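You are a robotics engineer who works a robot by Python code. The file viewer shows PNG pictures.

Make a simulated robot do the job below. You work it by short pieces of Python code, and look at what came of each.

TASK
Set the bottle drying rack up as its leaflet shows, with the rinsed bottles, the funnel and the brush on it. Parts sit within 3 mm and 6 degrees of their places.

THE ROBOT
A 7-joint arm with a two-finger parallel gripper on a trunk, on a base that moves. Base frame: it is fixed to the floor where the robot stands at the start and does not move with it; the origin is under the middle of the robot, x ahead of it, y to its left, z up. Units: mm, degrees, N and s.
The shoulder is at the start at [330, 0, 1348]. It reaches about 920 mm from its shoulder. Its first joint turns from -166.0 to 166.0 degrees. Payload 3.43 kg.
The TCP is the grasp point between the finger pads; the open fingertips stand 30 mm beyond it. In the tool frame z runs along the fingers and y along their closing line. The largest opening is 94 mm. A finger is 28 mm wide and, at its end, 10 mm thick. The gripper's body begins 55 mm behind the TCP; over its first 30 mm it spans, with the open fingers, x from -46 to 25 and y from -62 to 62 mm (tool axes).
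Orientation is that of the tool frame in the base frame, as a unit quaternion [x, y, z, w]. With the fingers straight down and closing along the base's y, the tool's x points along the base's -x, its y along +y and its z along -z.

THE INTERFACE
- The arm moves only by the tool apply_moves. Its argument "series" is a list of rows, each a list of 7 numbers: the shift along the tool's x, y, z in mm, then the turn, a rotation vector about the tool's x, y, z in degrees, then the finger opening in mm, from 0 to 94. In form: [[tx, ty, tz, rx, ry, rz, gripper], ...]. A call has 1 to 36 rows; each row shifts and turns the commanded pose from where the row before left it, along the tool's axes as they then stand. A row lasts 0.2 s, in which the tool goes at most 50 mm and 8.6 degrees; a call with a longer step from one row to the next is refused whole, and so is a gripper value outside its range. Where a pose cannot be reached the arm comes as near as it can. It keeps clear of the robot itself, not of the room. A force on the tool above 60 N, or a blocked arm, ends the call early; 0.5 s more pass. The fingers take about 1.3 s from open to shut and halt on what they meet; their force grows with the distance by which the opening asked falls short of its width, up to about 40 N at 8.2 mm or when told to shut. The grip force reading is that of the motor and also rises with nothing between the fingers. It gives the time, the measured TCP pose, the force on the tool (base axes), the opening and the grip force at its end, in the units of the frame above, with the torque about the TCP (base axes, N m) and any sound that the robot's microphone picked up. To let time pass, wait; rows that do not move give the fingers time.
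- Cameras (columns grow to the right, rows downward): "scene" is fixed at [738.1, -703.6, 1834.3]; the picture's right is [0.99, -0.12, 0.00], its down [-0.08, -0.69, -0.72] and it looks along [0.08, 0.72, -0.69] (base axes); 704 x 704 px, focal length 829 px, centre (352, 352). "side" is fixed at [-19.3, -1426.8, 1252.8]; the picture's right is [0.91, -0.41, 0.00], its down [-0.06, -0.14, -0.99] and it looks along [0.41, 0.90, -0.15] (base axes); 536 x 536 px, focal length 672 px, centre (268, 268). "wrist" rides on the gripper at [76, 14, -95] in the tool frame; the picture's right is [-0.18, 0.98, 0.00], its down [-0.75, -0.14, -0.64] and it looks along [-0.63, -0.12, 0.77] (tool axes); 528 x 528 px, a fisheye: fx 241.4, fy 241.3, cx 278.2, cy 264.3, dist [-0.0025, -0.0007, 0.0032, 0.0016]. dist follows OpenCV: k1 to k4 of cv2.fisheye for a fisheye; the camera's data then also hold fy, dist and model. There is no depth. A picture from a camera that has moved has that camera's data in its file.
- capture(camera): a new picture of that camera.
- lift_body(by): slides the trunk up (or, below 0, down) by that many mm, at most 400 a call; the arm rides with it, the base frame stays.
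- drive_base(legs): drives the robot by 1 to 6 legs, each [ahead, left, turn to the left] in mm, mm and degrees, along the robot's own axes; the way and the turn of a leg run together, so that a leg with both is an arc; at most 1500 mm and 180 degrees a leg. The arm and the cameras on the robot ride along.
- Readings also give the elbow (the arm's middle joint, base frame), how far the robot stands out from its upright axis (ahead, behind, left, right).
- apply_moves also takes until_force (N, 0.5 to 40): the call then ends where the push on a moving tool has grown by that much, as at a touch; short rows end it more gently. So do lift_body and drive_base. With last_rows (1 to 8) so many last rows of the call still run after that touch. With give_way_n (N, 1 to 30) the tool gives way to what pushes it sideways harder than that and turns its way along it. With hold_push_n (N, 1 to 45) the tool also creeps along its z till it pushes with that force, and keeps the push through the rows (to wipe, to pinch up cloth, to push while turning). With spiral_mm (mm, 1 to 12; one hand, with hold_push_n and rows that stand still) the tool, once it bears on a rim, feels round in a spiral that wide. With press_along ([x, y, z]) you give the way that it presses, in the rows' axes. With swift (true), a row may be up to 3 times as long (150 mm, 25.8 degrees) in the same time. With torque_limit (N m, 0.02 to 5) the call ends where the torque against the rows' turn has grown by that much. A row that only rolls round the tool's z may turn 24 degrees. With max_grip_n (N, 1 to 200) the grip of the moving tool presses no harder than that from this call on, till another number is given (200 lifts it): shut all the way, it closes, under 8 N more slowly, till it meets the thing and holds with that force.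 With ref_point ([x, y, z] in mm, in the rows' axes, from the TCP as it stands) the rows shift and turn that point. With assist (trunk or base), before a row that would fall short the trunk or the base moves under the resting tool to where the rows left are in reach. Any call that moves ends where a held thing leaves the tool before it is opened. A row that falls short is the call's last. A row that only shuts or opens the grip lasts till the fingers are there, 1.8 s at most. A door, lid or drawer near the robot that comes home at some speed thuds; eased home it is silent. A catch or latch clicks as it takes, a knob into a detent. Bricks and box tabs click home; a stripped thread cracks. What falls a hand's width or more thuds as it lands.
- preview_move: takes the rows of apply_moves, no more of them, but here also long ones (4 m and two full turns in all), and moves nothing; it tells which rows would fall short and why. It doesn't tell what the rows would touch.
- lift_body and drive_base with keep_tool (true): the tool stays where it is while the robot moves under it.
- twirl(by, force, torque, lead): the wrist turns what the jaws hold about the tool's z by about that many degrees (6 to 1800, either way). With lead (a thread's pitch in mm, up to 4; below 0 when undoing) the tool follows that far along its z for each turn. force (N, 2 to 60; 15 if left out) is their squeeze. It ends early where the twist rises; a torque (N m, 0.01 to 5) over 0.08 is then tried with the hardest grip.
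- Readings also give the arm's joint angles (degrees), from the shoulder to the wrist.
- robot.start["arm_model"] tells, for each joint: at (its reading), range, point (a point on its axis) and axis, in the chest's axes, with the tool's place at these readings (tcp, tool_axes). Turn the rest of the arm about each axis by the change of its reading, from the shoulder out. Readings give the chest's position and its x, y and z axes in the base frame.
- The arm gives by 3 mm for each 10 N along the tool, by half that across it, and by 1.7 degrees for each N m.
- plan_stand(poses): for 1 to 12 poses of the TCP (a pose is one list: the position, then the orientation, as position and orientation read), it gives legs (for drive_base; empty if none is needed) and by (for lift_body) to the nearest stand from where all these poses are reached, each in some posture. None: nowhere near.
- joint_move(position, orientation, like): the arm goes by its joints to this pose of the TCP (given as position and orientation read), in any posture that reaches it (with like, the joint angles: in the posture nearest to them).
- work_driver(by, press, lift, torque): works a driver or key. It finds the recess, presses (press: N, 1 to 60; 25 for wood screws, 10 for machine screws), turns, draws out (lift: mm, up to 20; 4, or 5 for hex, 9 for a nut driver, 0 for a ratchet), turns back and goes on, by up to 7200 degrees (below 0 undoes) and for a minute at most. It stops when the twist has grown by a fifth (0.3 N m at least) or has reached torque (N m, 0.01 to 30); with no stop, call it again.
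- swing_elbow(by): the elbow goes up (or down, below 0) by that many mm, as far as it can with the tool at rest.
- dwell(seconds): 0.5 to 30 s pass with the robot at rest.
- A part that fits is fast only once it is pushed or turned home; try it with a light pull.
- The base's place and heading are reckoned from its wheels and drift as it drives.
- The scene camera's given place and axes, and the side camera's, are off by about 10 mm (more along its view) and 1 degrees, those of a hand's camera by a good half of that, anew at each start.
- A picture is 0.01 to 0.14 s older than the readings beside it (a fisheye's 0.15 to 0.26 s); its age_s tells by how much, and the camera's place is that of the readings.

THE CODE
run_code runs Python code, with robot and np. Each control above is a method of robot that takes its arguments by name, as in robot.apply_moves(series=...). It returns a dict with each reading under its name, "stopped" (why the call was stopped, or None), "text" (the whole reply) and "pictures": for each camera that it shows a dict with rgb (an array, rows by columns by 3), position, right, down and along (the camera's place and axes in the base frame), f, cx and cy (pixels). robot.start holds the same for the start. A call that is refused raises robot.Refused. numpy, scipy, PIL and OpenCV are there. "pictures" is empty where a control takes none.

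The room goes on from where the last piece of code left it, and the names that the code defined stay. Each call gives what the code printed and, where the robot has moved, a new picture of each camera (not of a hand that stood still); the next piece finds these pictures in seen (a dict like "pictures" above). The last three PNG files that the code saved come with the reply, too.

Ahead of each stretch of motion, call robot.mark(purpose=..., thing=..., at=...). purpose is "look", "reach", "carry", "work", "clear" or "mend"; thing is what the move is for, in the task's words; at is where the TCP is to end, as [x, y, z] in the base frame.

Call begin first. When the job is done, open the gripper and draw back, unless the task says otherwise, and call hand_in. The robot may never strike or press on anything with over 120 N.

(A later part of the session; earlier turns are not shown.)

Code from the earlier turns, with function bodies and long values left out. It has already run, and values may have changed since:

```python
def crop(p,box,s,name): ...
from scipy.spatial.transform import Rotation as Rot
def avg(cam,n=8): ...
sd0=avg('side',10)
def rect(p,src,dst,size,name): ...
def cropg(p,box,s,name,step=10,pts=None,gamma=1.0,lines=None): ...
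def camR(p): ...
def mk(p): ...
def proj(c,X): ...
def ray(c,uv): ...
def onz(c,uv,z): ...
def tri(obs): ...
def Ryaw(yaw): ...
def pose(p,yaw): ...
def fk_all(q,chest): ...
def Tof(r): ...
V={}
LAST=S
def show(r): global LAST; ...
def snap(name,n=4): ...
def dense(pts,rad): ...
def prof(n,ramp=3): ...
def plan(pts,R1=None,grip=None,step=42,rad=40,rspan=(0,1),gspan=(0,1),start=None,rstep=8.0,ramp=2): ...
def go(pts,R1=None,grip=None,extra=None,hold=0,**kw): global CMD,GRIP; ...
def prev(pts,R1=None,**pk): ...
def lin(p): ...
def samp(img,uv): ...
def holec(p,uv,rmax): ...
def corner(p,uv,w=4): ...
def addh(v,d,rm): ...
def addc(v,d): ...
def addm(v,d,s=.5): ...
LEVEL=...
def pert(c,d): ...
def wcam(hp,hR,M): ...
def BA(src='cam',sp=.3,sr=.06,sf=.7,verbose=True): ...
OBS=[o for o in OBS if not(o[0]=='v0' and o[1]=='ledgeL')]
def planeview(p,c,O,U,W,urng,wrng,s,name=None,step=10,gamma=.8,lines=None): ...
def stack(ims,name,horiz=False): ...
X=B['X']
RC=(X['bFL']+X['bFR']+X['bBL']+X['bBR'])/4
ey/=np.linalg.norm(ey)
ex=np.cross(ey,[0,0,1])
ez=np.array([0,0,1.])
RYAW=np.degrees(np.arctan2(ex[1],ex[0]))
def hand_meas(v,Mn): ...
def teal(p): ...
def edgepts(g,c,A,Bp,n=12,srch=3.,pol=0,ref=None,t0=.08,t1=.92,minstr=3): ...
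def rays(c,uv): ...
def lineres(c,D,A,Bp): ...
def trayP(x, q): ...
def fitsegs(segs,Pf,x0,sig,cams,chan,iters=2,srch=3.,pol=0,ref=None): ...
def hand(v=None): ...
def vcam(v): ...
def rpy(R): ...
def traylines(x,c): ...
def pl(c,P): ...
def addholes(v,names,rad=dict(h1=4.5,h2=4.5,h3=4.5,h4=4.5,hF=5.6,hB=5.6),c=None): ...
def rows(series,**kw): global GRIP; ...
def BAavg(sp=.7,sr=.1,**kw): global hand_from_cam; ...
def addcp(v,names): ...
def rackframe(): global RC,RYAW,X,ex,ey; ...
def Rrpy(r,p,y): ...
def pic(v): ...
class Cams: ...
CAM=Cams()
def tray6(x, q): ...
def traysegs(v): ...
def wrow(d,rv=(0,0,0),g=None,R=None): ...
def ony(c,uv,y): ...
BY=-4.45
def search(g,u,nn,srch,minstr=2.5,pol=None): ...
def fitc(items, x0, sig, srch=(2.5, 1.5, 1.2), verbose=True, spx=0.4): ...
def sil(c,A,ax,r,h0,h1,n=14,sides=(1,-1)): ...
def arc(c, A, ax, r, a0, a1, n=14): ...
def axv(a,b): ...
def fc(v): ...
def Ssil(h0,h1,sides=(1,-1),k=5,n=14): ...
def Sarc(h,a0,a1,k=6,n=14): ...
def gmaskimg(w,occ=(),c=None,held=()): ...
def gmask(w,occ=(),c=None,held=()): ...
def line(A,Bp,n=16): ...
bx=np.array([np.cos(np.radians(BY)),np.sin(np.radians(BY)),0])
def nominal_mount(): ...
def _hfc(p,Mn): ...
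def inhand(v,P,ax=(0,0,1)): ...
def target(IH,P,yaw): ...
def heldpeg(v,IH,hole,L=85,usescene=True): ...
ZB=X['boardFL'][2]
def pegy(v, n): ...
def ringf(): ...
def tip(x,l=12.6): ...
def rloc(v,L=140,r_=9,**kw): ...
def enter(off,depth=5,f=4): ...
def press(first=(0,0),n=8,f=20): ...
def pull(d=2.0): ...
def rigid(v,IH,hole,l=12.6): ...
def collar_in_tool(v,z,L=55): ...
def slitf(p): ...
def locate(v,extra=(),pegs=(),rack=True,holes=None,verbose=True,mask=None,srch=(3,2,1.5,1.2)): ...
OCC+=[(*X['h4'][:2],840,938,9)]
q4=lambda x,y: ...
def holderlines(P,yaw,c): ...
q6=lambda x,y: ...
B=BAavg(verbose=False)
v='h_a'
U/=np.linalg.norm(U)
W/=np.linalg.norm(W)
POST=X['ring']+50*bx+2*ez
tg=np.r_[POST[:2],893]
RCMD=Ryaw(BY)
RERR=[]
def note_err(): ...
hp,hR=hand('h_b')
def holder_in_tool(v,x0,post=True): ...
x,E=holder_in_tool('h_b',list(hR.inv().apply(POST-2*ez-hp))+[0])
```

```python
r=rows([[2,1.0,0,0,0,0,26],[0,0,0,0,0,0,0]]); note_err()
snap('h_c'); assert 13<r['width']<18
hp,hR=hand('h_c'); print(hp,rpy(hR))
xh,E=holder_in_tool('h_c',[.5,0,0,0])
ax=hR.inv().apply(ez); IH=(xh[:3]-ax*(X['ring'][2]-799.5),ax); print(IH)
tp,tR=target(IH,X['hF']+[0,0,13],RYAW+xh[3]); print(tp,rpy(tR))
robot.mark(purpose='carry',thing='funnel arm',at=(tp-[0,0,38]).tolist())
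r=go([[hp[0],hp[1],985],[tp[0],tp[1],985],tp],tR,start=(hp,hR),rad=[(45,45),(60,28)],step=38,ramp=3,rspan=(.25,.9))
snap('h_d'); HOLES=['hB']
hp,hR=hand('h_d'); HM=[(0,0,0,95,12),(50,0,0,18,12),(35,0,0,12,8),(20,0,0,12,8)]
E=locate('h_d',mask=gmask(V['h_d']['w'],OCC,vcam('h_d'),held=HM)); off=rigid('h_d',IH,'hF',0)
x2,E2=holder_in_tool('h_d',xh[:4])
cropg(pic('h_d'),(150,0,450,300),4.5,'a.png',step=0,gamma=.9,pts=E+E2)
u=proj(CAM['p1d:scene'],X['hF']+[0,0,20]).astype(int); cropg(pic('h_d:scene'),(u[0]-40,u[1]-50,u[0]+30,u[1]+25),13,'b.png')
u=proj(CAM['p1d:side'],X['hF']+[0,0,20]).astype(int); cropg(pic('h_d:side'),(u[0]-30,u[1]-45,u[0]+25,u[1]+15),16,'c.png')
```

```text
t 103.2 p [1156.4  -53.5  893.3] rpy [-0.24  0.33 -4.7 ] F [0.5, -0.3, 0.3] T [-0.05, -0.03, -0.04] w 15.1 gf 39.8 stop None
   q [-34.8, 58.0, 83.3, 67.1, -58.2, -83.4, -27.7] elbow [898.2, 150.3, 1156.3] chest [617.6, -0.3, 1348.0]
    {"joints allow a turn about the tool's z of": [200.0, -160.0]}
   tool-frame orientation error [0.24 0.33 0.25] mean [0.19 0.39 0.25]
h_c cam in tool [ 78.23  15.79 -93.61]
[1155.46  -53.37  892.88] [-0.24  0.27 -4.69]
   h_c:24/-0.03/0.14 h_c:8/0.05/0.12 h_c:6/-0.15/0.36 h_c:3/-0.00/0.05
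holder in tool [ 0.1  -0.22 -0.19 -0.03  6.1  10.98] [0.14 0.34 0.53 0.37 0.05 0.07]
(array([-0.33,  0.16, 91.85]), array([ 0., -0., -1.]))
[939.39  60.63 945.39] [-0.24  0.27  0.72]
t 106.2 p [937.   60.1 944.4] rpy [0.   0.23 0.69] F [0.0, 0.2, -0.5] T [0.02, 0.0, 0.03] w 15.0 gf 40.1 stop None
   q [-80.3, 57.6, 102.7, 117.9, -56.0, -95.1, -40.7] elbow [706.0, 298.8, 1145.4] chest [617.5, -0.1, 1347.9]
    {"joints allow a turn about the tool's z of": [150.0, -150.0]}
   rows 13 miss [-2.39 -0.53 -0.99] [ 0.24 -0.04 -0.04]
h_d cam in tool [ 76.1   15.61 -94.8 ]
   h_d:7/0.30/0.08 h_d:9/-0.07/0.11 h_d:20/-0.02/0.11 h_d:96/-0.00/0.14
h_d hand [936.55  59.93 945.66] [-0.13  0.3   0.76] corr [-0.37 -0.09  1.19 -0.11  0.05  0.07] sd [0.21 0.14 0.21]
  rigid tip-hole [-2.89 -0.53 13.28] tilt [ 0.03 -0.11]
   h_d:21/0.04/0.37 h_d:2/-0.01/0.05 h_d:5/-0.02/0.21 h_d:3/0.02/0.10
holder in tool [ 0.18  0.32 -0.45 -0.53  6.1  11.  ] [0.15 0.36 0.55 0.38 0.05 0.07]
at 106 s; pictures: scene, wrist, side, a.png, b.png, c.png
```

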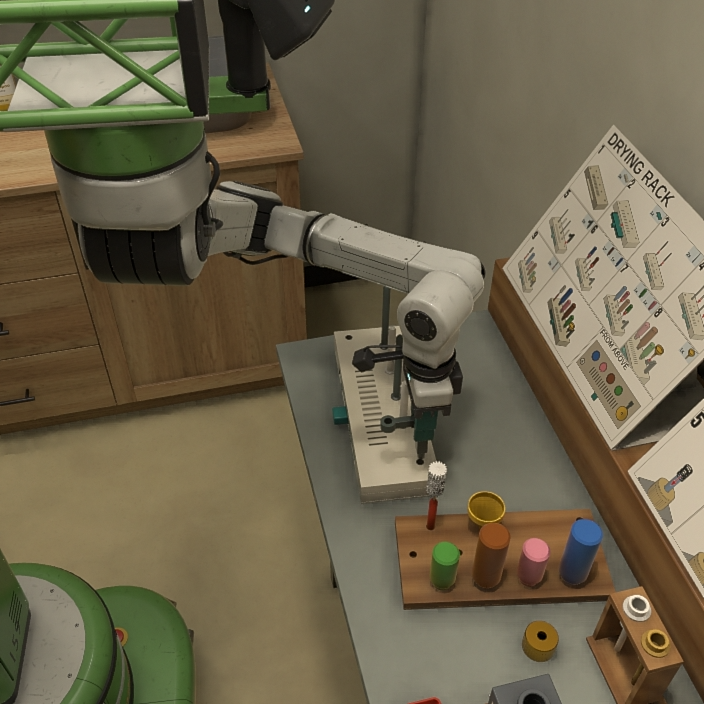

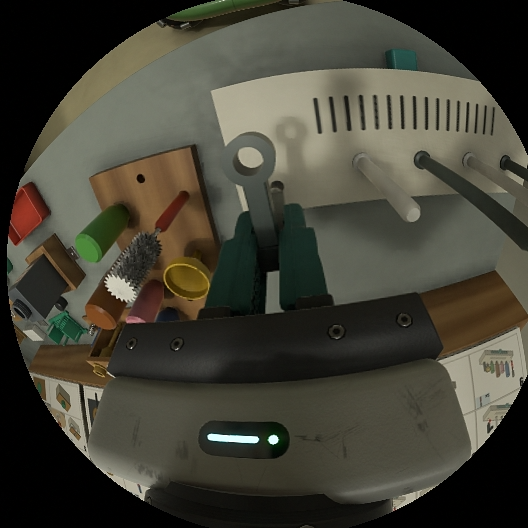

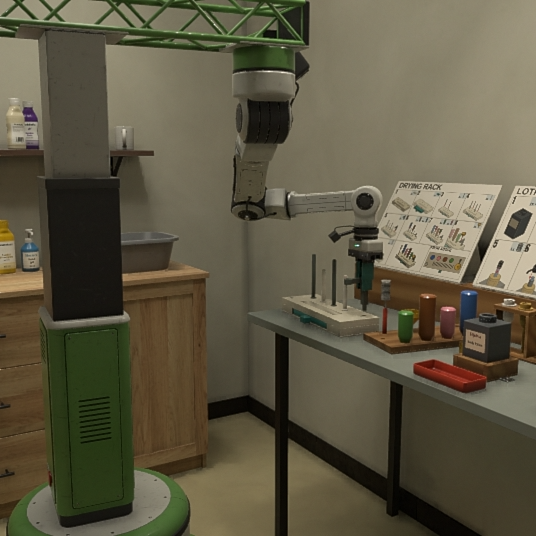

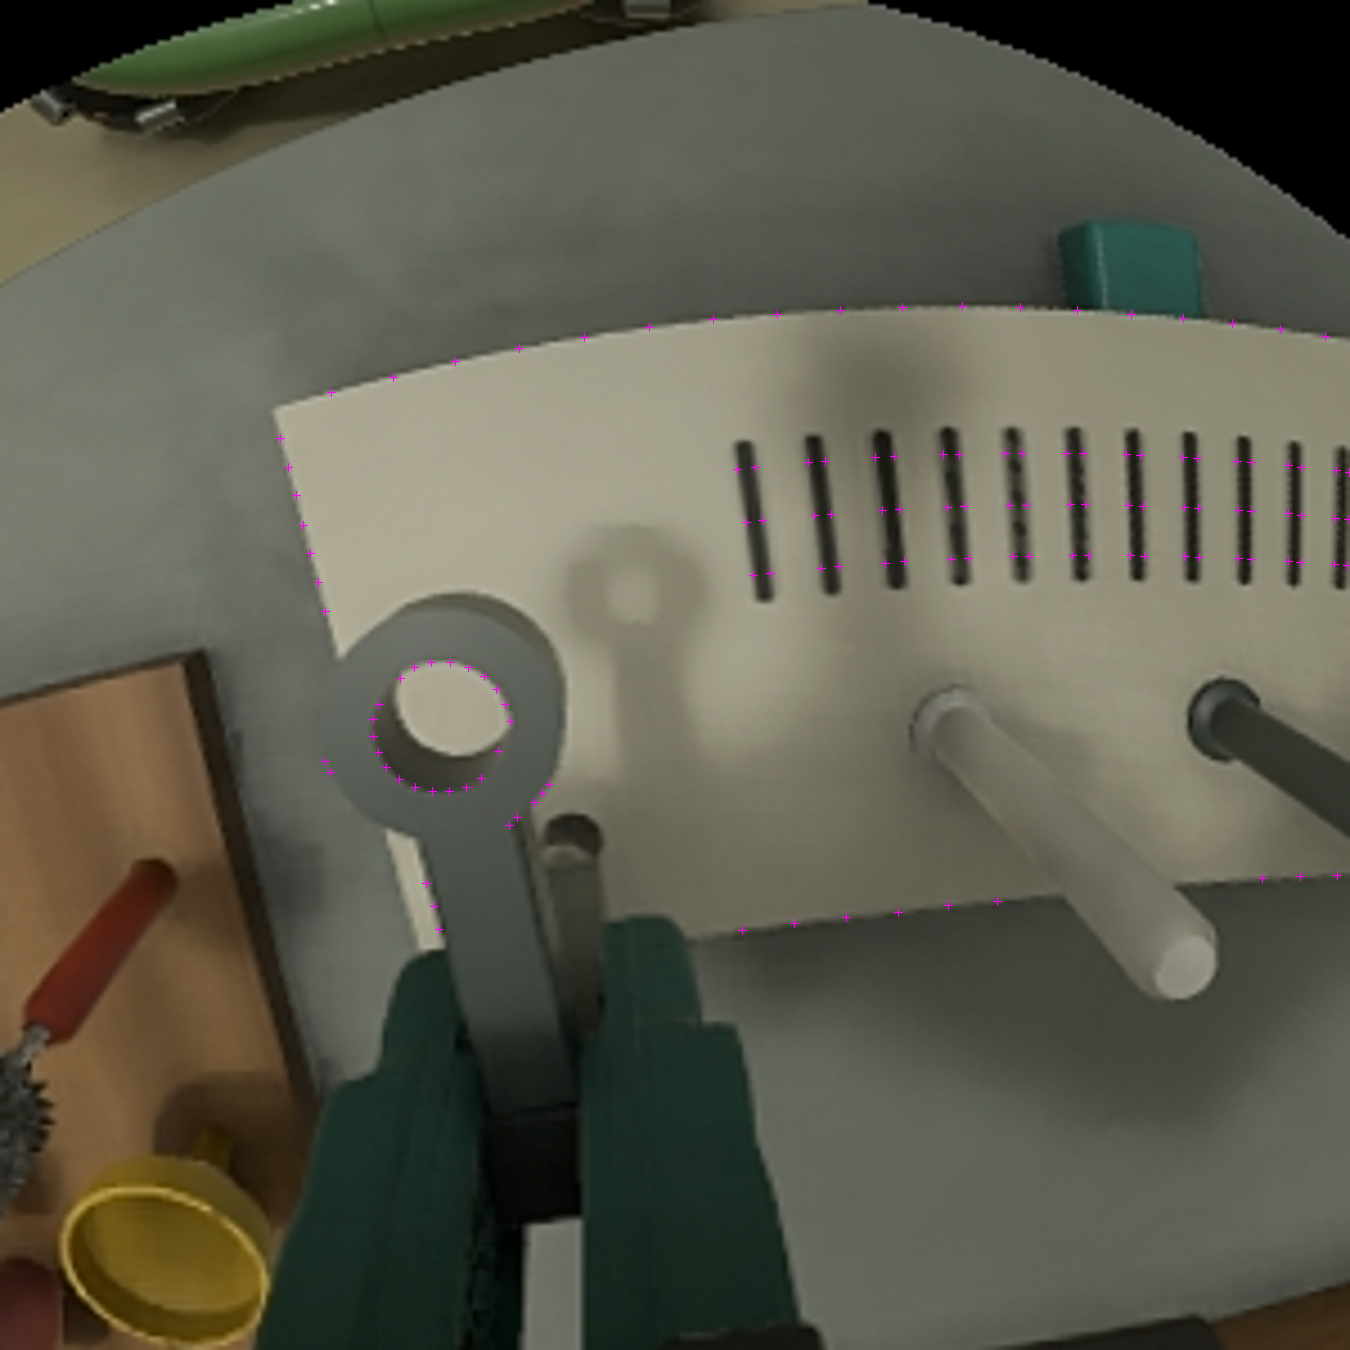

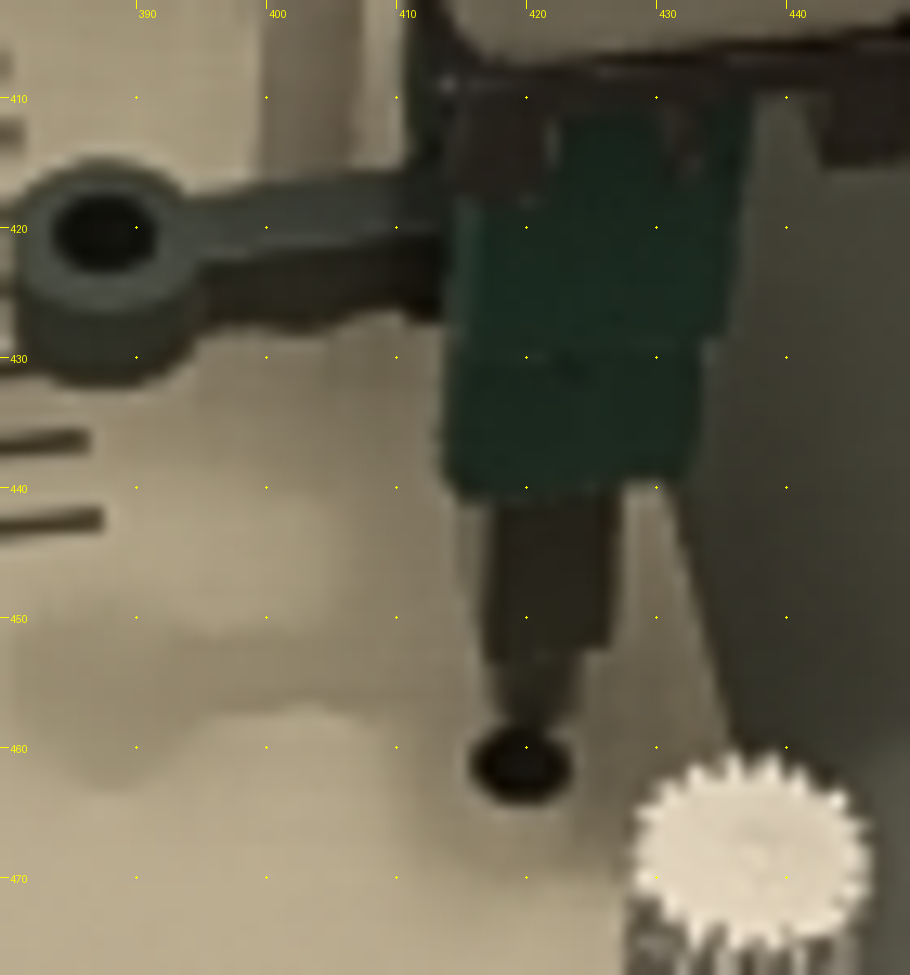

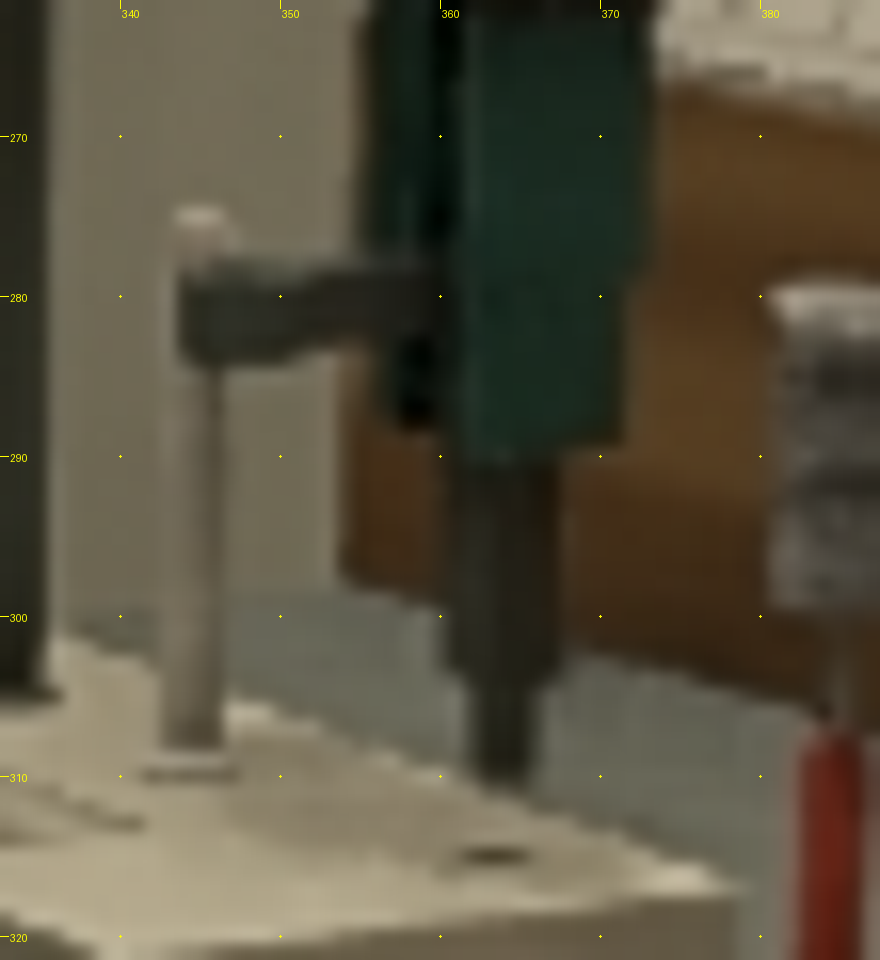

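```python
def hR_(x): return Rot.from_euler('xyz',x[3:6],degrees=True).as_matrix()
def hP(x,q): return x[:3]+hR_(x)@np.array(q,float)
def holderfit(v,x0,pin=True,sig=None,wpin=True):
    s=v+':scene'; d=v+':side'; A=lambda x:hR_(x)[:,2]
    # x: P(3), rpy(3), half width, pin radius, shoulder depth, tip depth, ring distance
    L=lambda a,b,n=8:(lambda x,c:line(hP(x,a(x)),hP(x,b(x)),n)(x,c))
    it=[(v,fc(v),lambda x,c:arc(c,hP(x,(-x[10],0,0)),A(x),6.08,0,345,24)),(s,fc(s),lambda x,c:arc(c,hP(x,(-x[10],0,0)),A(x),6.08,0,345,16))]
    it+=[(s,fc(s),L(lambda x:(-x[6],x[6],-58),lambda x:(-x[6],x[6],-68))),(s,fc(s),L(lambda x:(x[6],-x[6],-48),lambda x:(x[6],-x[6],-68)))]
    it+=[(d,fc(d),L(lambda x:(-x[6],x[6],-38),lambda x:(-x[6],x[6],-68),5)),(d,fc(d),L(lambda x:(x[6],-x[6],-38),lambda x:(x[6],-x[6],-68),5))]
    if pin:
        it+=[(k,fc(k),lambda x,c:sil(c,x[:3],A(x),x[7],-87,-82,4)) for k in (s,)]+[(d,fc(d),lambda x,c:sil(c,x[:3],A(x),x[7],-86,-77,4))]
    x,sd,E=fitc(it,x0,sig or [2,2,1,1,3,1,.5,.5,.01,.01,.3],srch=(2.5,1.8,1.2)); print(x,'\n',sd); return x,E
P=hp=hand('h_d')[0]+hand('h_d')[1].apply(xh[:3])
xH,E=holderfit('h_d',[*P,0,-2,.75,7.5,5.4,72,90,50])
print('tip-hole',hP(xH,(0,0,-90))-X['hF'],'P shift',xH[:3]-P)
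def hlines(x,c):
    an=np.linspace(0,2*np.pi,30); w=x[6]
    L=[[hP(x,(i*w,j*w,z)) for i,j in ((1,1),(1,-1),(-1,-1),(-1,1),(1,1))] for z in (0,-x[8])]
    L+=[[hP(x,(cx+r_*np.cos(a),r_*np.sin(a),z)) for a in an] for cx,r_,z in ((-50,6,0),(-50,11,0),(0,x[7],-x[9]))]
    return [pl(c,l) for l in L]
u=proj(CAM['p1d:scene'],X['hF']+[0,0,20]).astype(int); cropg(pic('h_d:scene'),(u[0]-45,u[1]-50,u[0]+30,u[1]+25),12,'b.png',pts=E['h_d:scene'],lines=hlines(xH,CAM['h_d:scene']),gamma=.7)
u=proj(CAM['p1d:side'],X['hF']+[0,0,20]).astype(int); cropg(pic('h_d:side'),(u[0]-30,u[1]-45,u[0]+25,u[1]+15),14,'c.png',pts=E['h_d:side'],lines=hlines(xH,CAM['h_d:side']),gamma=.7)
cropg(pic('h_d'),(215,125,305,280),8,'a.png',step=0,gamma=.7,lines=hlines(xH,vcam('h_d')))
print('board hole',onz(B['cams']['scene'],(579.7,519),ZB),POST)
```

```text
h_d:21/-0.23/0.26 h_d:scene:13/0.26/0.32 h_d:scene:8/-0.32/0.42 h_d:scene:8/0.06/0.02 h_d:side:5/0.20/0.17 h_d:side:5/-0.38/0.06 h_d:scene:8/0.01/0.18 h_d:side:8/-0.07/0.21
[936.62  59.89 946.08  -0.83  -1.63   1.28   7.65   5.53  72.    90.    49.89] 
 [0.28 0.66 0.39 0.67 0.29 0.76 0.13 0.18 0.01 0.01 0.27]
tip-hole [-0.08 -1.77 15.59] P shift [0.18 0.19 0.23]
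board hole [1157.07  -53.03  815.45] [1153.95  -54.72  893.54]
at 106 s; pictures: b.png, c.png, a.png
```

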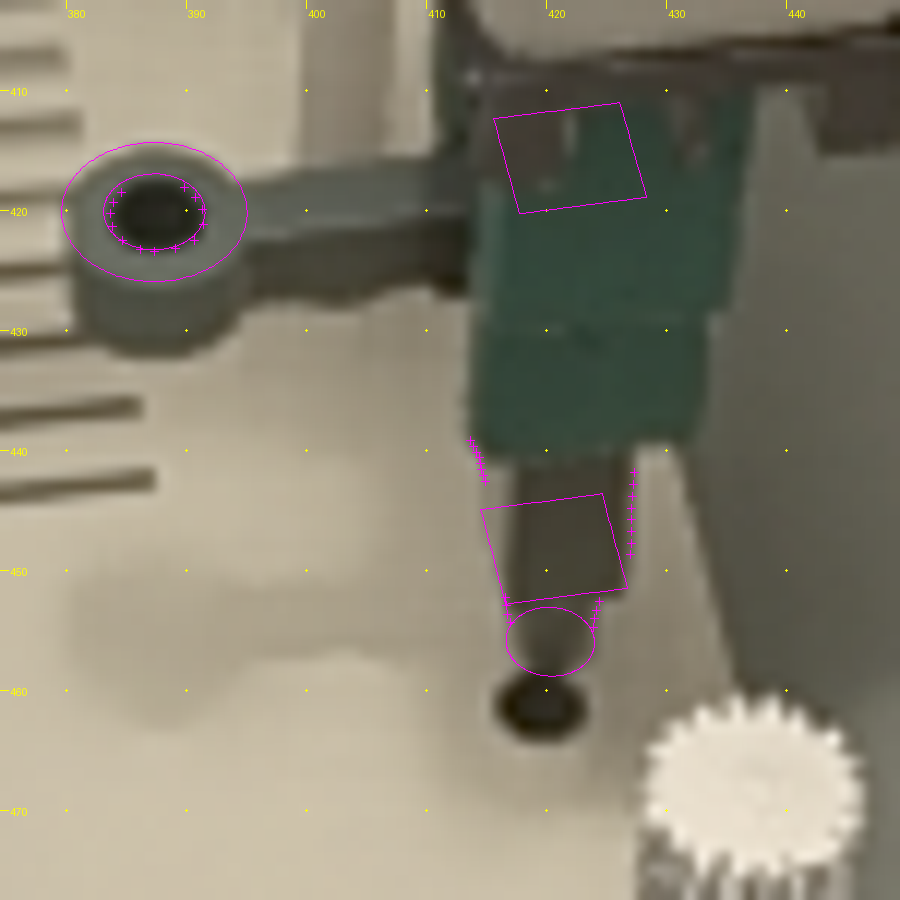

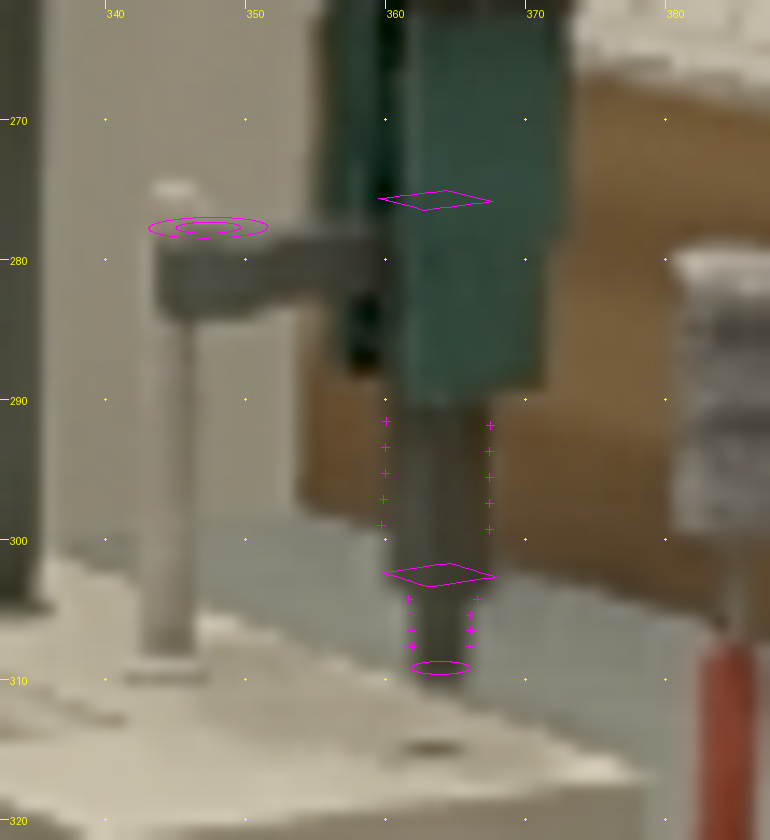

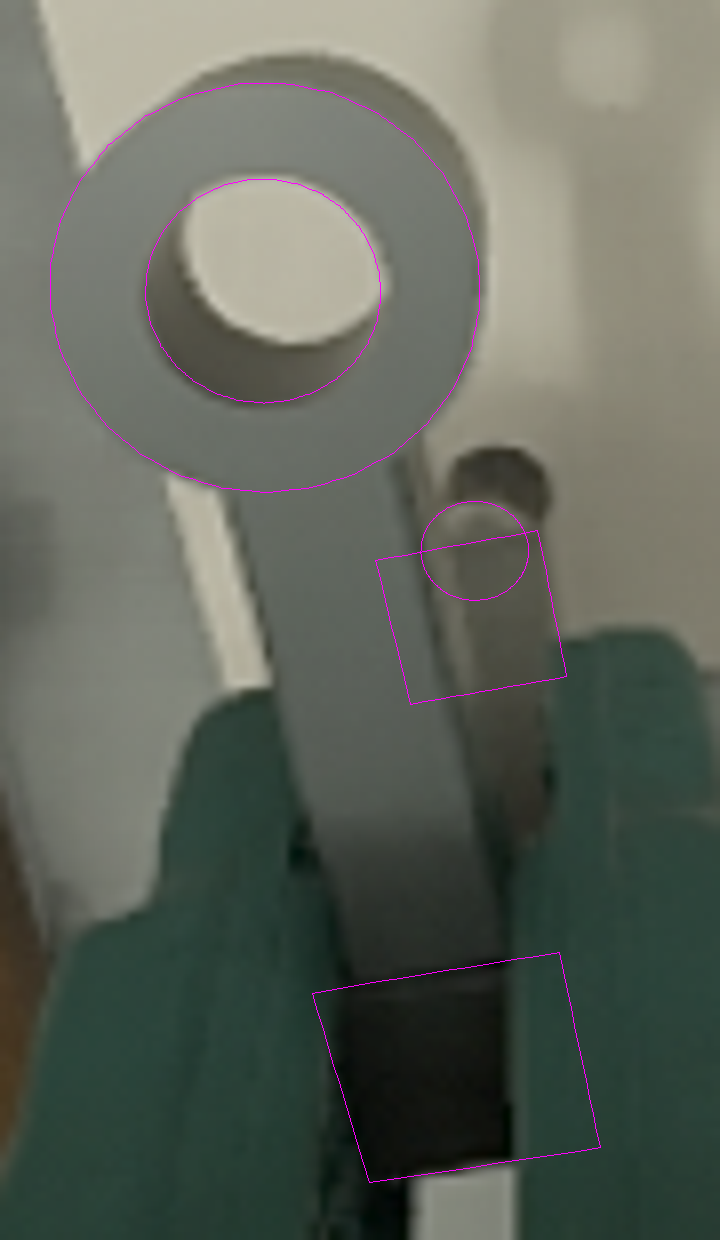

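```python
def holderfit(v,x0,pin=True,sig=None):
    s=v+':scene'; d=v+':side'; A=lambda x:hR_(x)[:,2]
    L=lambda a,b,n=8:(lambda x,c:line(hP(x,a(x)),hP(x,b(x)),n)(x,c))
    it=[(v,fc(v),lambda x,c:arc(c,hP(x,(-x[10],0,0)),A(x),6.15,0,345,24)),(s,fc(s),lambda x,c:arc(c,hP(x,(-x[10],0,0)),A(x),5.8,0,345,16))]
    it+=[(s,fc(s),L(lambda x:(-x[6],-x[6],-50),lambda x:(-x[6],-x[6],-70))),(s,fc(s),L(lambda x:(x[6],-x[6],-50),lambda x:(x[6],-x[6],-70)))]
    it+=[(d,fc(d),L(lambda x:(-x[6],x[6],-38),lambda x:(-x[6],x[6],-68),3)),(d,fc(d),L(lambda x:(x[6],-x[6],-38),lambda x:(x[6],-x[6],-68),3))]
    if pin:
        it+=[(s,fc(s),lambda x,c:sil(c,x[:3],A(x),x[7],-90,-86,4)),(d,fc(d),lambda x,c:sil(c,x[:3],A(x),x[7],-88,-80,2))]
        it+=[(v,fc(v),lambda x,c:arc(c,hP(x,(0,0,-x[9])),A(x),x[7],-45,45,8))]
    x,sd,E=fitc(it,x0,sig or [2,2,1,.15,3,.3,.5,.5,.01,1.5,.3],srch=(2.5,1.8,1.2)); print(x,'\n',sd); return x,E
xH,E=holderfit('h_d',[*P,-.13,-2,.76,7.5,5.4,74,91,50])
print('tip-hole',hP(xH,(0,0,-92.5))-X['hF'])
cropg(pic('h_d'),(215,125,305,280),8,'a.png',step=0,gamma=.7,lines=hlines(xH,vcam('h_d')))
```

```text
h_d:21/-0.16/0.22 h_d:scene:16/0.16/0.13 h_d:scene:8/-0.19/0.15 h_d:scene:8/0.01/0.03 h_d:side:3/0.09/0.39 h_d:side:3/-0.41/0.03 h_d:scene:8/0.09/0.18 h_d:side:4/-0.07/0.14 h_d:8/-0.02/0.11
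[936.66  59.42 945.69  -0.11  -1.73   0.82   7.7    5.25  74.    91.14  49.81] 
 [0.27 0.21 0.3  0.13 0.22 0.23 0.14 0.18 0.01 0.85 0.26]
tip-hole [ 0.16 -1.12 12.7 ]
at 106 s; pictures: a.png
```

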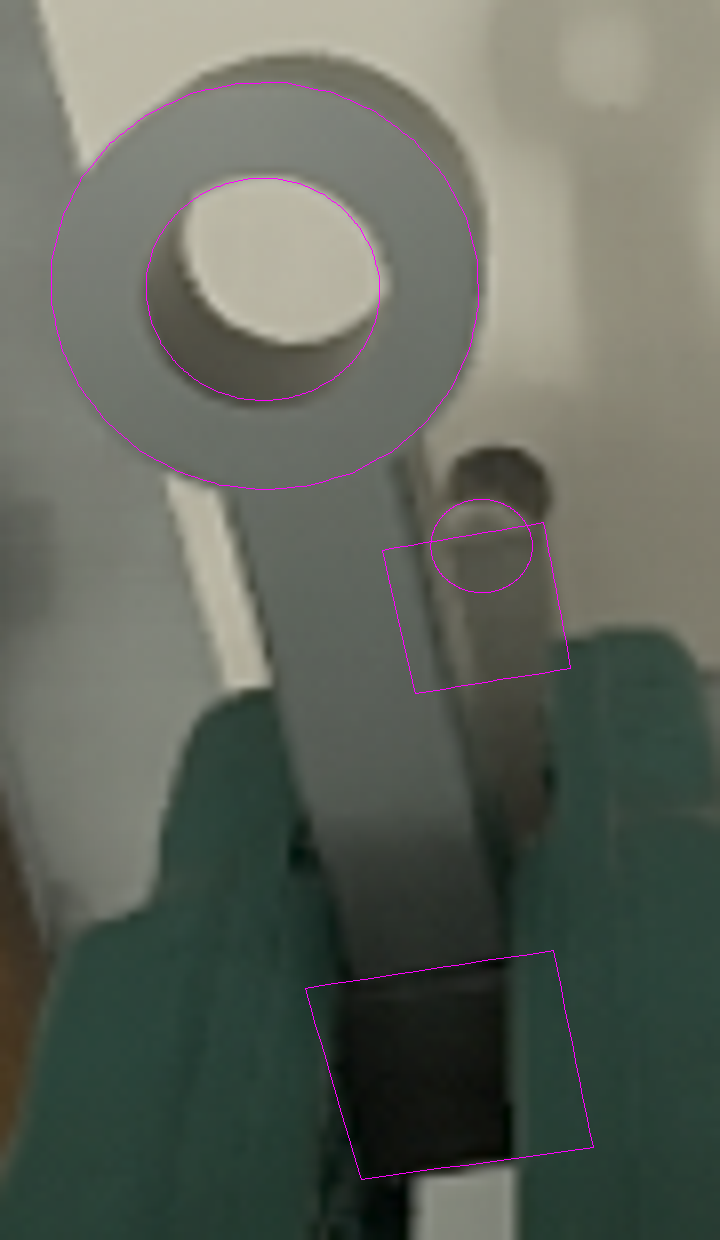

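```python
IH=inhand('h_d',hP(xH,(0,0,-92.5))+[0,.3,0],hR_(xH)[:,2]); print(IH)
tp,tR=target(IH,X['hF']+[0,0,4.5],RYAW); print(tp,rpy(tR))
r=go([tp],tR,start=hand('h_d'),step=5,ramp=1)
snap('h_e'); E=locate('h_e',mask=gmask(V['h_e']['w'],OCC,vcam('h_e'),held=HM)); off=rigid('h_e',IH,'hF',0)
hp,hR=hand('h_e'); P=hp+hR.apply(IH[0]+92.5*IH[1])
xH,E=holderfit('h_e',[*P,rpy(hR)[0],0,rpy(hR)[2],7.6,5.3,74,91,50],pin=False); print('tip-hole',hP(xH,(0,0,-92.5))-X['hF'])
cropg(pic('h_e'),(245,165,305,215),14,'a.png',step=0,gamma=.7)
```

```text
(array([-3.38, -0.17, 92.42]), array([ 0.04, -0.  , -1.  ]))
[939.18  60.61 937.51] [-0.02  2.03  0.75]
t 107.1 p [938.7  59.4 936.6] rpy [0.12 1.37 0.8 ] F [0.0, 0.3, -0.3] T [-0.04, -0.02, -0.01] w 15.0 gf 39.4 stop None
   q [-79.3, 57.2, 102.9, 115.8, -56.1, -95.1, -40.1] elbow [710.7, 293.8, 1141.8] chest [617.5, -0.2, 1347.9]
    {"joints allow a turn about the tool's z of": [170.0, -150.0]}
   rows 2 miss [-0.48 -1.21 -0.91] [ 0.16 -0.65  0.05]
h_e cam in tool [ 75.86  16.84 -94.27]
   h_e:8/0.25/0.10 h_e:9/-0.11/0.08 h_e:20/-0.05/0.11 h_e:95/0.02/0.16
h_e hand [939.28  60.64 936.65] [0.03 1.53 0.87] corr [ 0.75  0.67  0.39 -0.12  0.02  0.09] sd [0.19 0.13 0.19]
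  rigid tip-hole [0.91 0.12 3.64] tilt [-0.5  -0.06]
   h_e:20/-0.18/0.22 h_e:scene:16/0.18/0.18 h_e:scene:8/-0.07/0.20 h_e:scene:8/-0.02/0.12 h_e:side:3/0.25/0.23 h_e:side:3/0.13/0.03
[939.54  60.09 936.62  -0.01  -0.23   0.81   7.66   5.3   74.    91.    49.96] 
 [0.29 0.26 0.37 0.15 0.31 0.29 0.14 0.5  0.01 1.5  0.28]
tip-hole [ 0.63 -0.32  3.59]
at 107 s; pictures: scene, wrist, side, a.png
```

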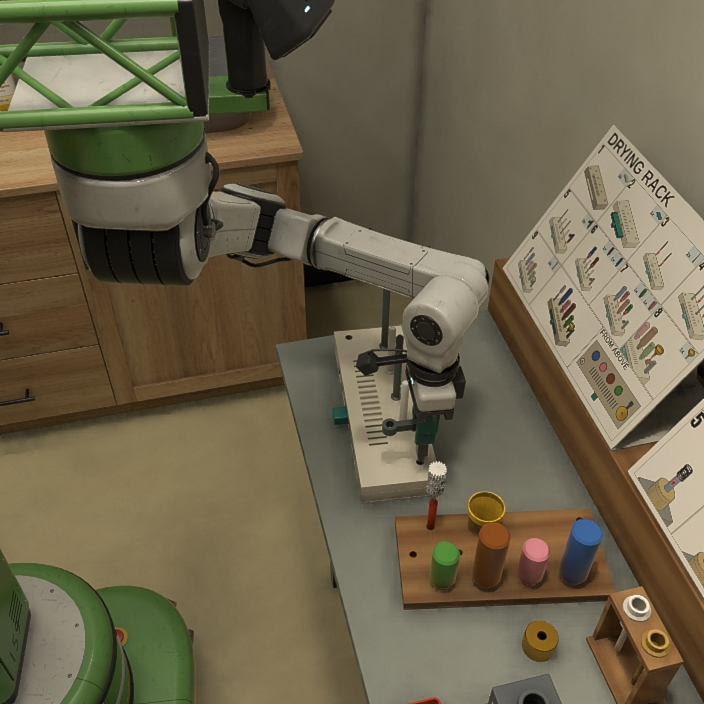

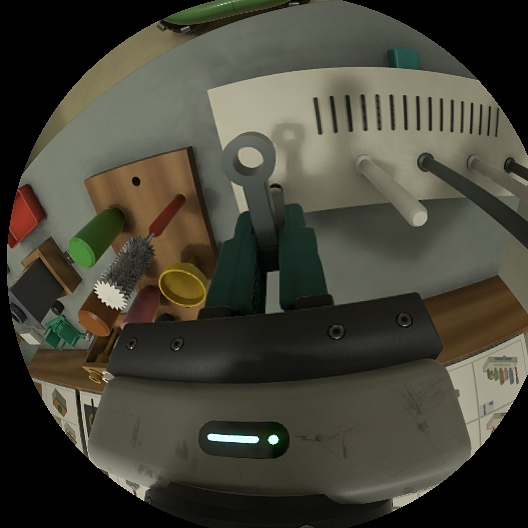

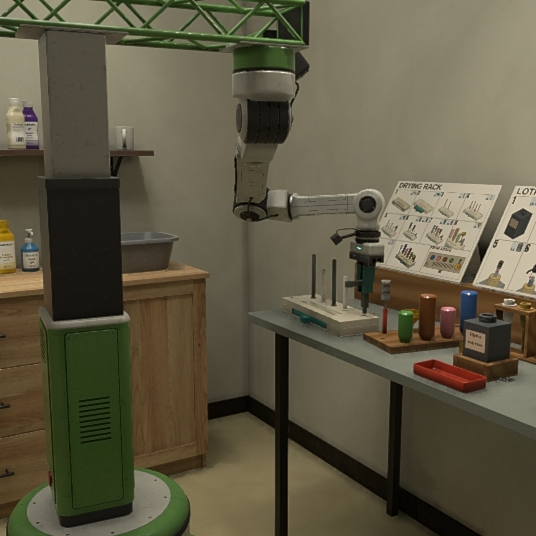

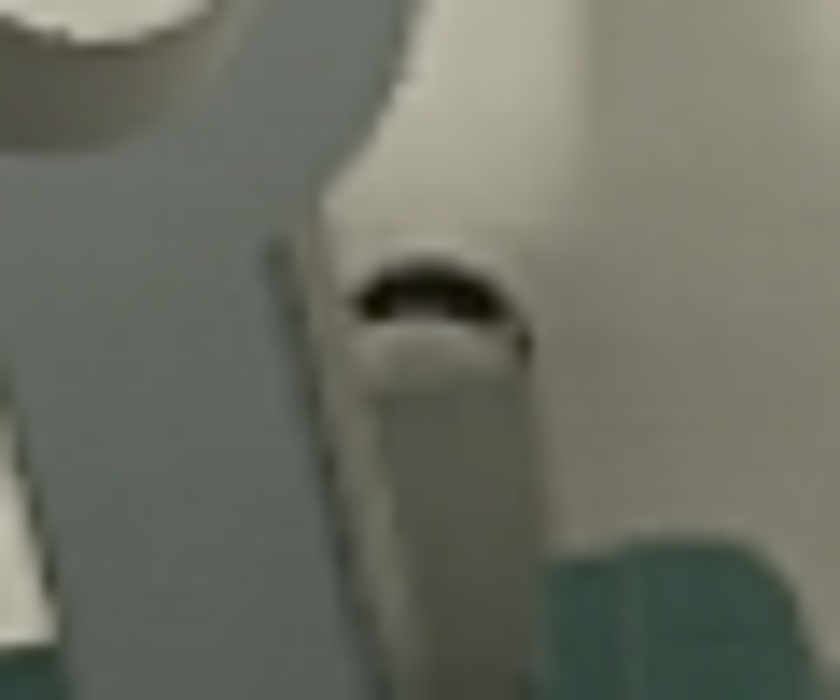

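```python
robot.mark(purpose='work',thing='funnel arm into its hole',at=(tp-[0,0,22]).tolist())
r=enter(np.array([.8,-.05,3.6]))
def hloc(v): return locate(v,mask=gmask(V[v]['w'],OCC,vcam(v),held=HM),verbose=False)
snap('h_f'); E=hloc('h_f'); off=rigid('h_f',IH,'hF',0)
```

```text
t 108.3 p [939.1  61.4 926.7] rpy [0.24 1.49 0.81] F [-0.6, 1.4, 0.7] T [0.11, 0.01, -0.01] w 15.0 gf 40.2 stop None
   q [-79.6, 56.6, 104.0, 115.1, -55.0, -94.3, -39.7] elbow [703.3, 291.9, 1136.5] chest [617.5, -0.0, 1347.9]
    {"joints allow a turn about the tool's z of": [170.0, -150.0]}
h_f cam in tool [ 76.11  14.93 -95.39]
h_f hand [938.7   60.6  927.57] [0.13 1.55 0.86] corr [-0.29 -0.55  0.54 -0.21  0.03  0.08] sd [0.18 0.12 0.17]
  rigid tip-hole [ 0.29  0.25 -5.44] tilt [-0.47 -0.16]
at 108 s; pictures: scene, wrist, side
```

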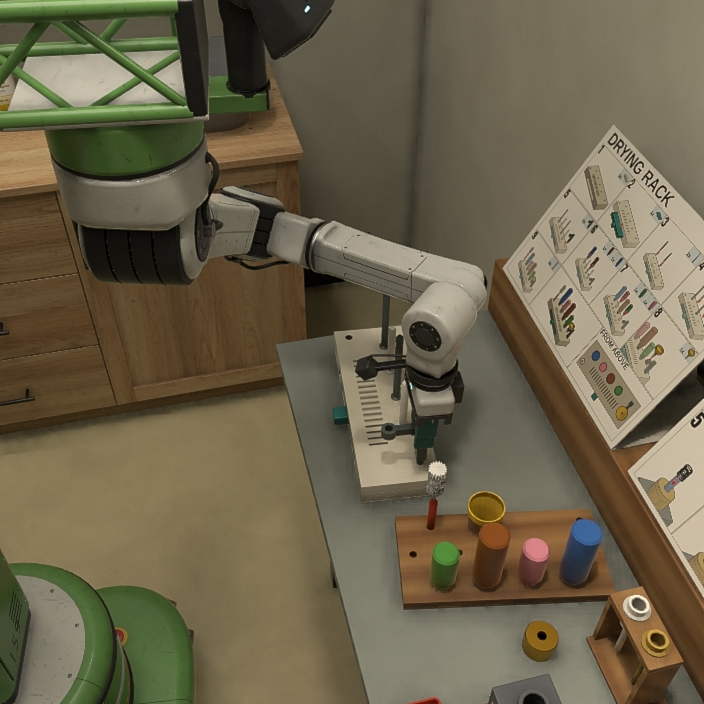

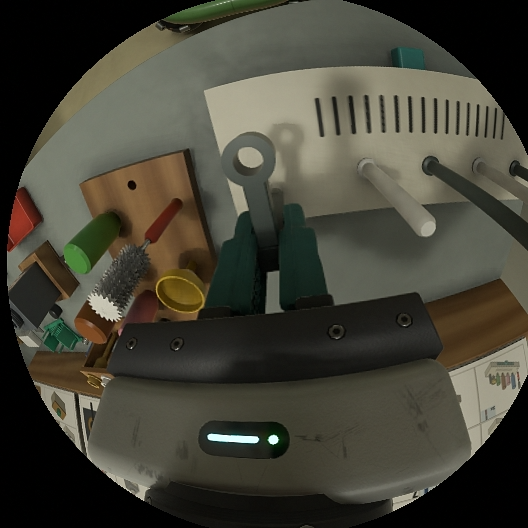

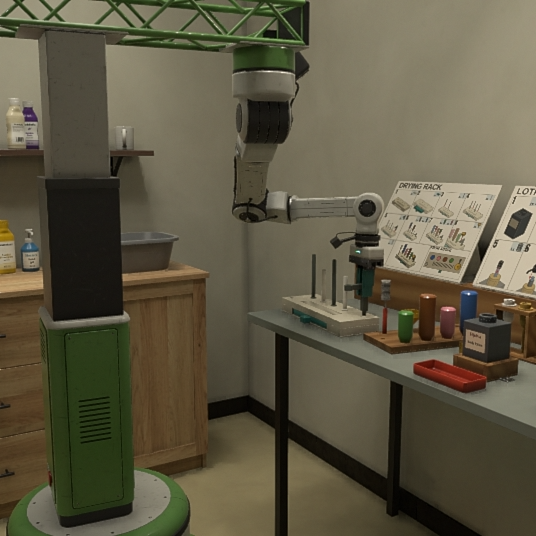

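```python
r=rows([wrow([.2,.3,-2.5])]+[wrow([0,0,-2.5])]*3+[wrow([0,0,-1.5])]*10,until_force=20)
snap('h_g'); E=hloc('h_g'); off=rigid('h_g',IH,'hF',0)
if r.get('heard')=='snap' and r['stopped']: r=pull(2.4)
u=proj(CAM['p1d:side'],X['hF']+[0,0,20]).astype(int); cropg(pic('h_g:side'),(u[0]-30,u[1]-35,u[0]+25,u[1]+15),14,'c.png',gamma=.7)
```

```text
t 111.3 p [938.5  60.4 913.4] rpy [0.01 1.95 0.8 ] F [-0.7, -0.8, 0.3] T [0.0, 0.11, 0.0] w 15.0 gf 40.1 stop stopped in row 12: the force on the tool changed by as much as was asked; the commanded pose now lies on the row's line, as far along as the tool got
   q [-80.0, 55.9, 105.0, 113.5, -54.2, -93.1, -38.6] elbow [704.5, 292.3, 1133.5] chest [617.5, -0.2, 1347.7]
    {"joints allow a turn about the tool's z of": [180.0, -160.0], 'heard': 'snap', 'stopped in row 12': "the force on the tool changed by as much as was asked; the commanded pose now lies on the row's line, as far along as the tool got"}
h_g cam in tool [ 77.17  16.96 -95.63]
h_g hand [939.24  61.08 914.21] [-0.08  1.91  0.87] corr [ 1.21  0.07  0.2  -0.08  0.03  0.06] sd [0.16 0.11 0.16]
  rigid tip-hole [  0.26   0.39 -18.8 ] tilt [-0.12  0.05]
t 112.3 p [938.9  60.6 913.7] rpy [0.01 1.72 0.69] F [-0.1, -1.0, -8.5] T [0.0, 0.02, -0.01] w 15.0 gf 40.2 stop None
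   q [-80.0, 55.9, 105.0, 113.6, -54.1, -93.0, -38.6] elbow [704.5, 292.3, 1133.5] chest [617.7, -0.1, 1347.8]
    {'mean force': [-0.22, 0.4, -7.65], "joints allow a turn about the tool's z of": [180.0, -160.0]}
at 112 s; pictures: scene, wrist, side, c.png
```

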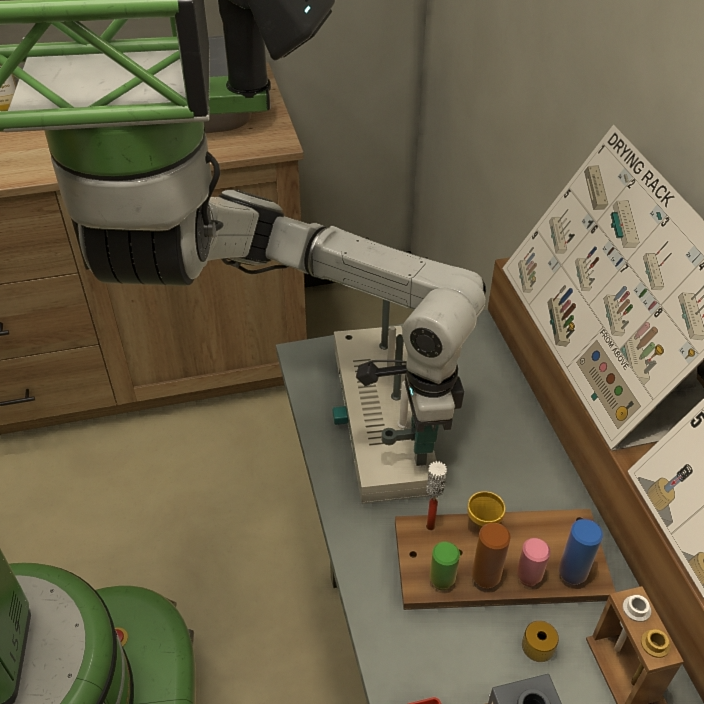

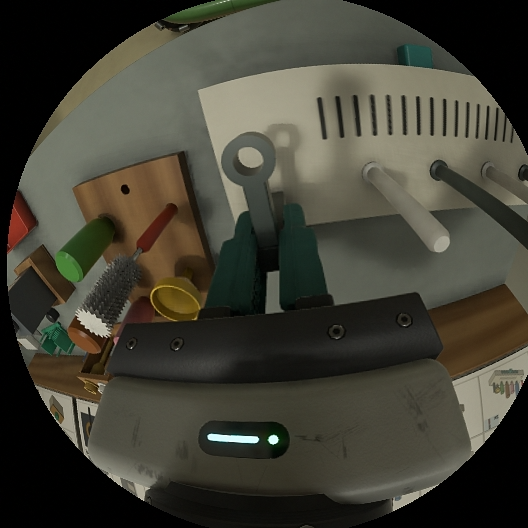

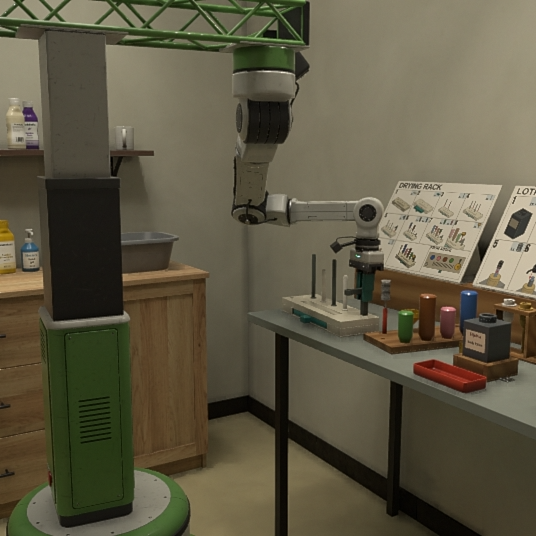

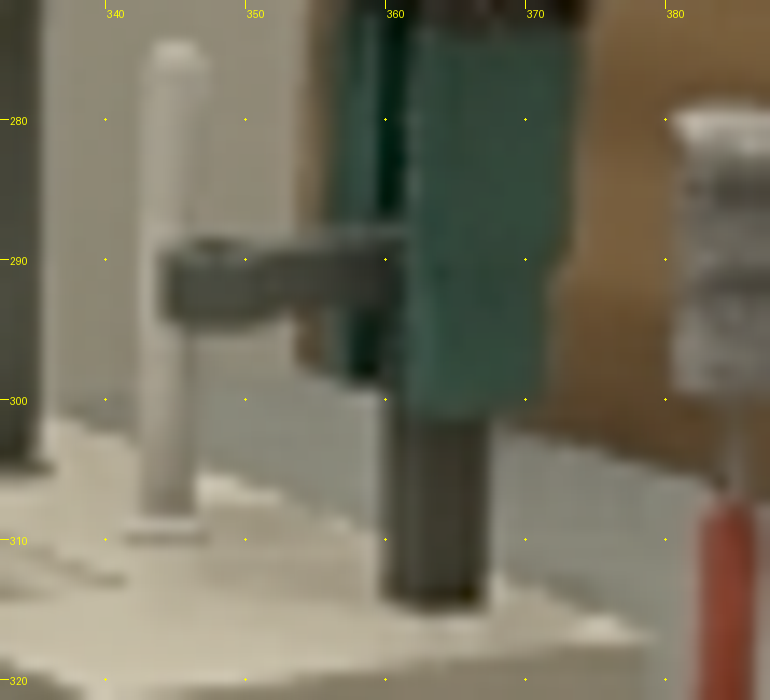

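```python
x,sd,E=fitc([('h_g',fc('h_g'),lambda x,c:arc(c,x[:3],ez,6.15,0,345,24)),('h_g:scene',fc('h_g:scene'),lambda x,c:arc(c,x[:3],ez,5.8,0,345,16))],X['hF']-50*ex+74*ez,[2,2,2]); RING=x.copy(); print('ring',RING,sd,(RING-X['hF'])@ex,(RING-X['hF'])@ey,RING[2]-RC[2])
for v in ('h_b','p2b'): 
    E=locate(v,rack=False,extra=[line(X['boardFL'],X['boardBL'],24),line(X['boardBL'],X['boardBR']),lambda x,c:arc(c,X['ring'],ez,6.1,0,345,24)]+([lambda x,c:arc(c,X['bg2'],ez,5.3,0,345,24)] if v=='h_b' else [lambda x,c:arc(c,X['bg1'],ez,5.3,0,345,12)]))
bspec={'blue':[('scene',Ssil(20,95)),('p1a',Ssil(25,100)),('p3b',Ssil(30,100)),('h_a',Ssil(25,100)),('h_b',Ssil(25,100)),('v3',Ssil(50,100))],
'brown':[('scene',Ssil(20,95)),('p1a',Ssil(25,100)),('p1b',Ssil(25,100)),('p2a',Ssil(25,100)),('v1',Ssil(25,100)),('side',Ssil(20,100))],
'pink':[('scene',Ssil(18,60)),('p1a',Ssil(20,65)),('p3b',Ssil(20,65)),('h_a',Ssil(20,65)),('h_b',Ssil(20,65)),('side',Ssil(20,65))],
'green':[('scene',Ssil(18,60)),('v1',Ssil(20,65)),('p4b',Ssil(20,65)),('h_d',Ssil(20,65)),('p2a',Ssil(20,65)),('side',Ssil(20,65))]}
BOT={}
for n,sp in bspec.items():
    x,sd,E=fitc([(v,fc(v),f) for v,f in sp],[X[n][0],X[n][1],815.3,0,0,19 if n in('blue','brown') else 18],[3,3,.01,2,2,2],srch=(3.5,2,1.3)); BOT[n]=x; print(n,x,sd,'top',x[:3]+axv(x[3],x[4])*(X[n][2]-x[2]),X[n])
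cropg(sd0,(390,285,480,350),14,'a.png',gamma=.6)
cropg(pic('v9'),(10,340,110,440),10,'b.png',gamma=.6)
```

```text
h_g:21/-0.04/0.25 h_g:scene:14/0.28/0.27
ring [889.34  60.01 915.21] [0.08 0.07 0.3 ] -49.94194004563878 0.26361958793734075 74.66512968247753
   h_b:13/0.04/0.19 h_b:8/-0.04/0.10 h_b:24/-0.04/0.15 h_b:20/-0.05/0.19
h_b hand [1156.31  -55.32  891.97] [-0.19  0.14 -4.55] corr [-0.44 -0.88  0.91 -0.05 -0.23  0.13] sd [0.08 0.09 0.25]
   p2b:20/0.10/0.32 p2b:11/-0.04/0.16 p2b:23/0.15/0.10 p2b:12/0.13/0.11
p2b hand [1152.58 -100.2   939.18] [  0.2    0.12 -94.03] corr [ 0.47  0.23 -0.44 -0.11 -0.08 -0.01] sd [0.13 0.12 0.23]
   scene:26/0.55/0.29 p1a:21/0.24/0.68 p3b:22/-0.18/0.65 h_a:28/0.11/0.30 h_b:28/0.01/0.44 v3:28/-0.18/0.18
blue [1116.35 -142.96  815.3    -0.55    0.75   19.59] [0.15 0.32 0.01 0.13 0.25 0.04] top [1115.28 -141.52  925.7 ] [1115.08 -141.44  925.72]
   scene:27/0.13/0.51 p1a:27/-0.01/0.35 p1b:28/-0.09/0.28 p2a:26/-0.13/0.65 v1:14/0.38/0.59 side:27/0.37/0.36
brown [ 996.71 -133.71  815.3    -0.44    1.18   19.39] [0.17 0.27 0.01 0.15 0.22 0.05] top [ 995.87 -131.45  925.56] [ 996.14 -132.75  925.59]
   scene:25/-0.06/0.61 p1a:25/0.00/0.47 p3b:19/0.28/0.56 h_a:22/0.03/0.41 h_b:27/0.12/0.46 side:25/-0.40/0.52
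pink [1056.27 -136.66  815.3    -0.21   -0.28   17.63] [0.17 0.31 0.01 0.2  0.38 0.04] top [1056.   -137.02  888.86] [1055.69 -137.    888.86]
   scene:27/0.20/0.56 v1:27/0.43/0.41 p4b:28/-0.08/0.16 h_d:28/-0.19/0.28 p2a:15/-0.00/0.22 side:28/0.11/0.31
green [ 936.9  -127.75  815.3     0.16    0.42   17.14] [0.26 0.26 0.01 0.33 0.34 0.05] top [ 937.1  -127.21  888.95] [ 936.16 -128.42  888.95]
at 112 s; pictures: a.png, b.png
```

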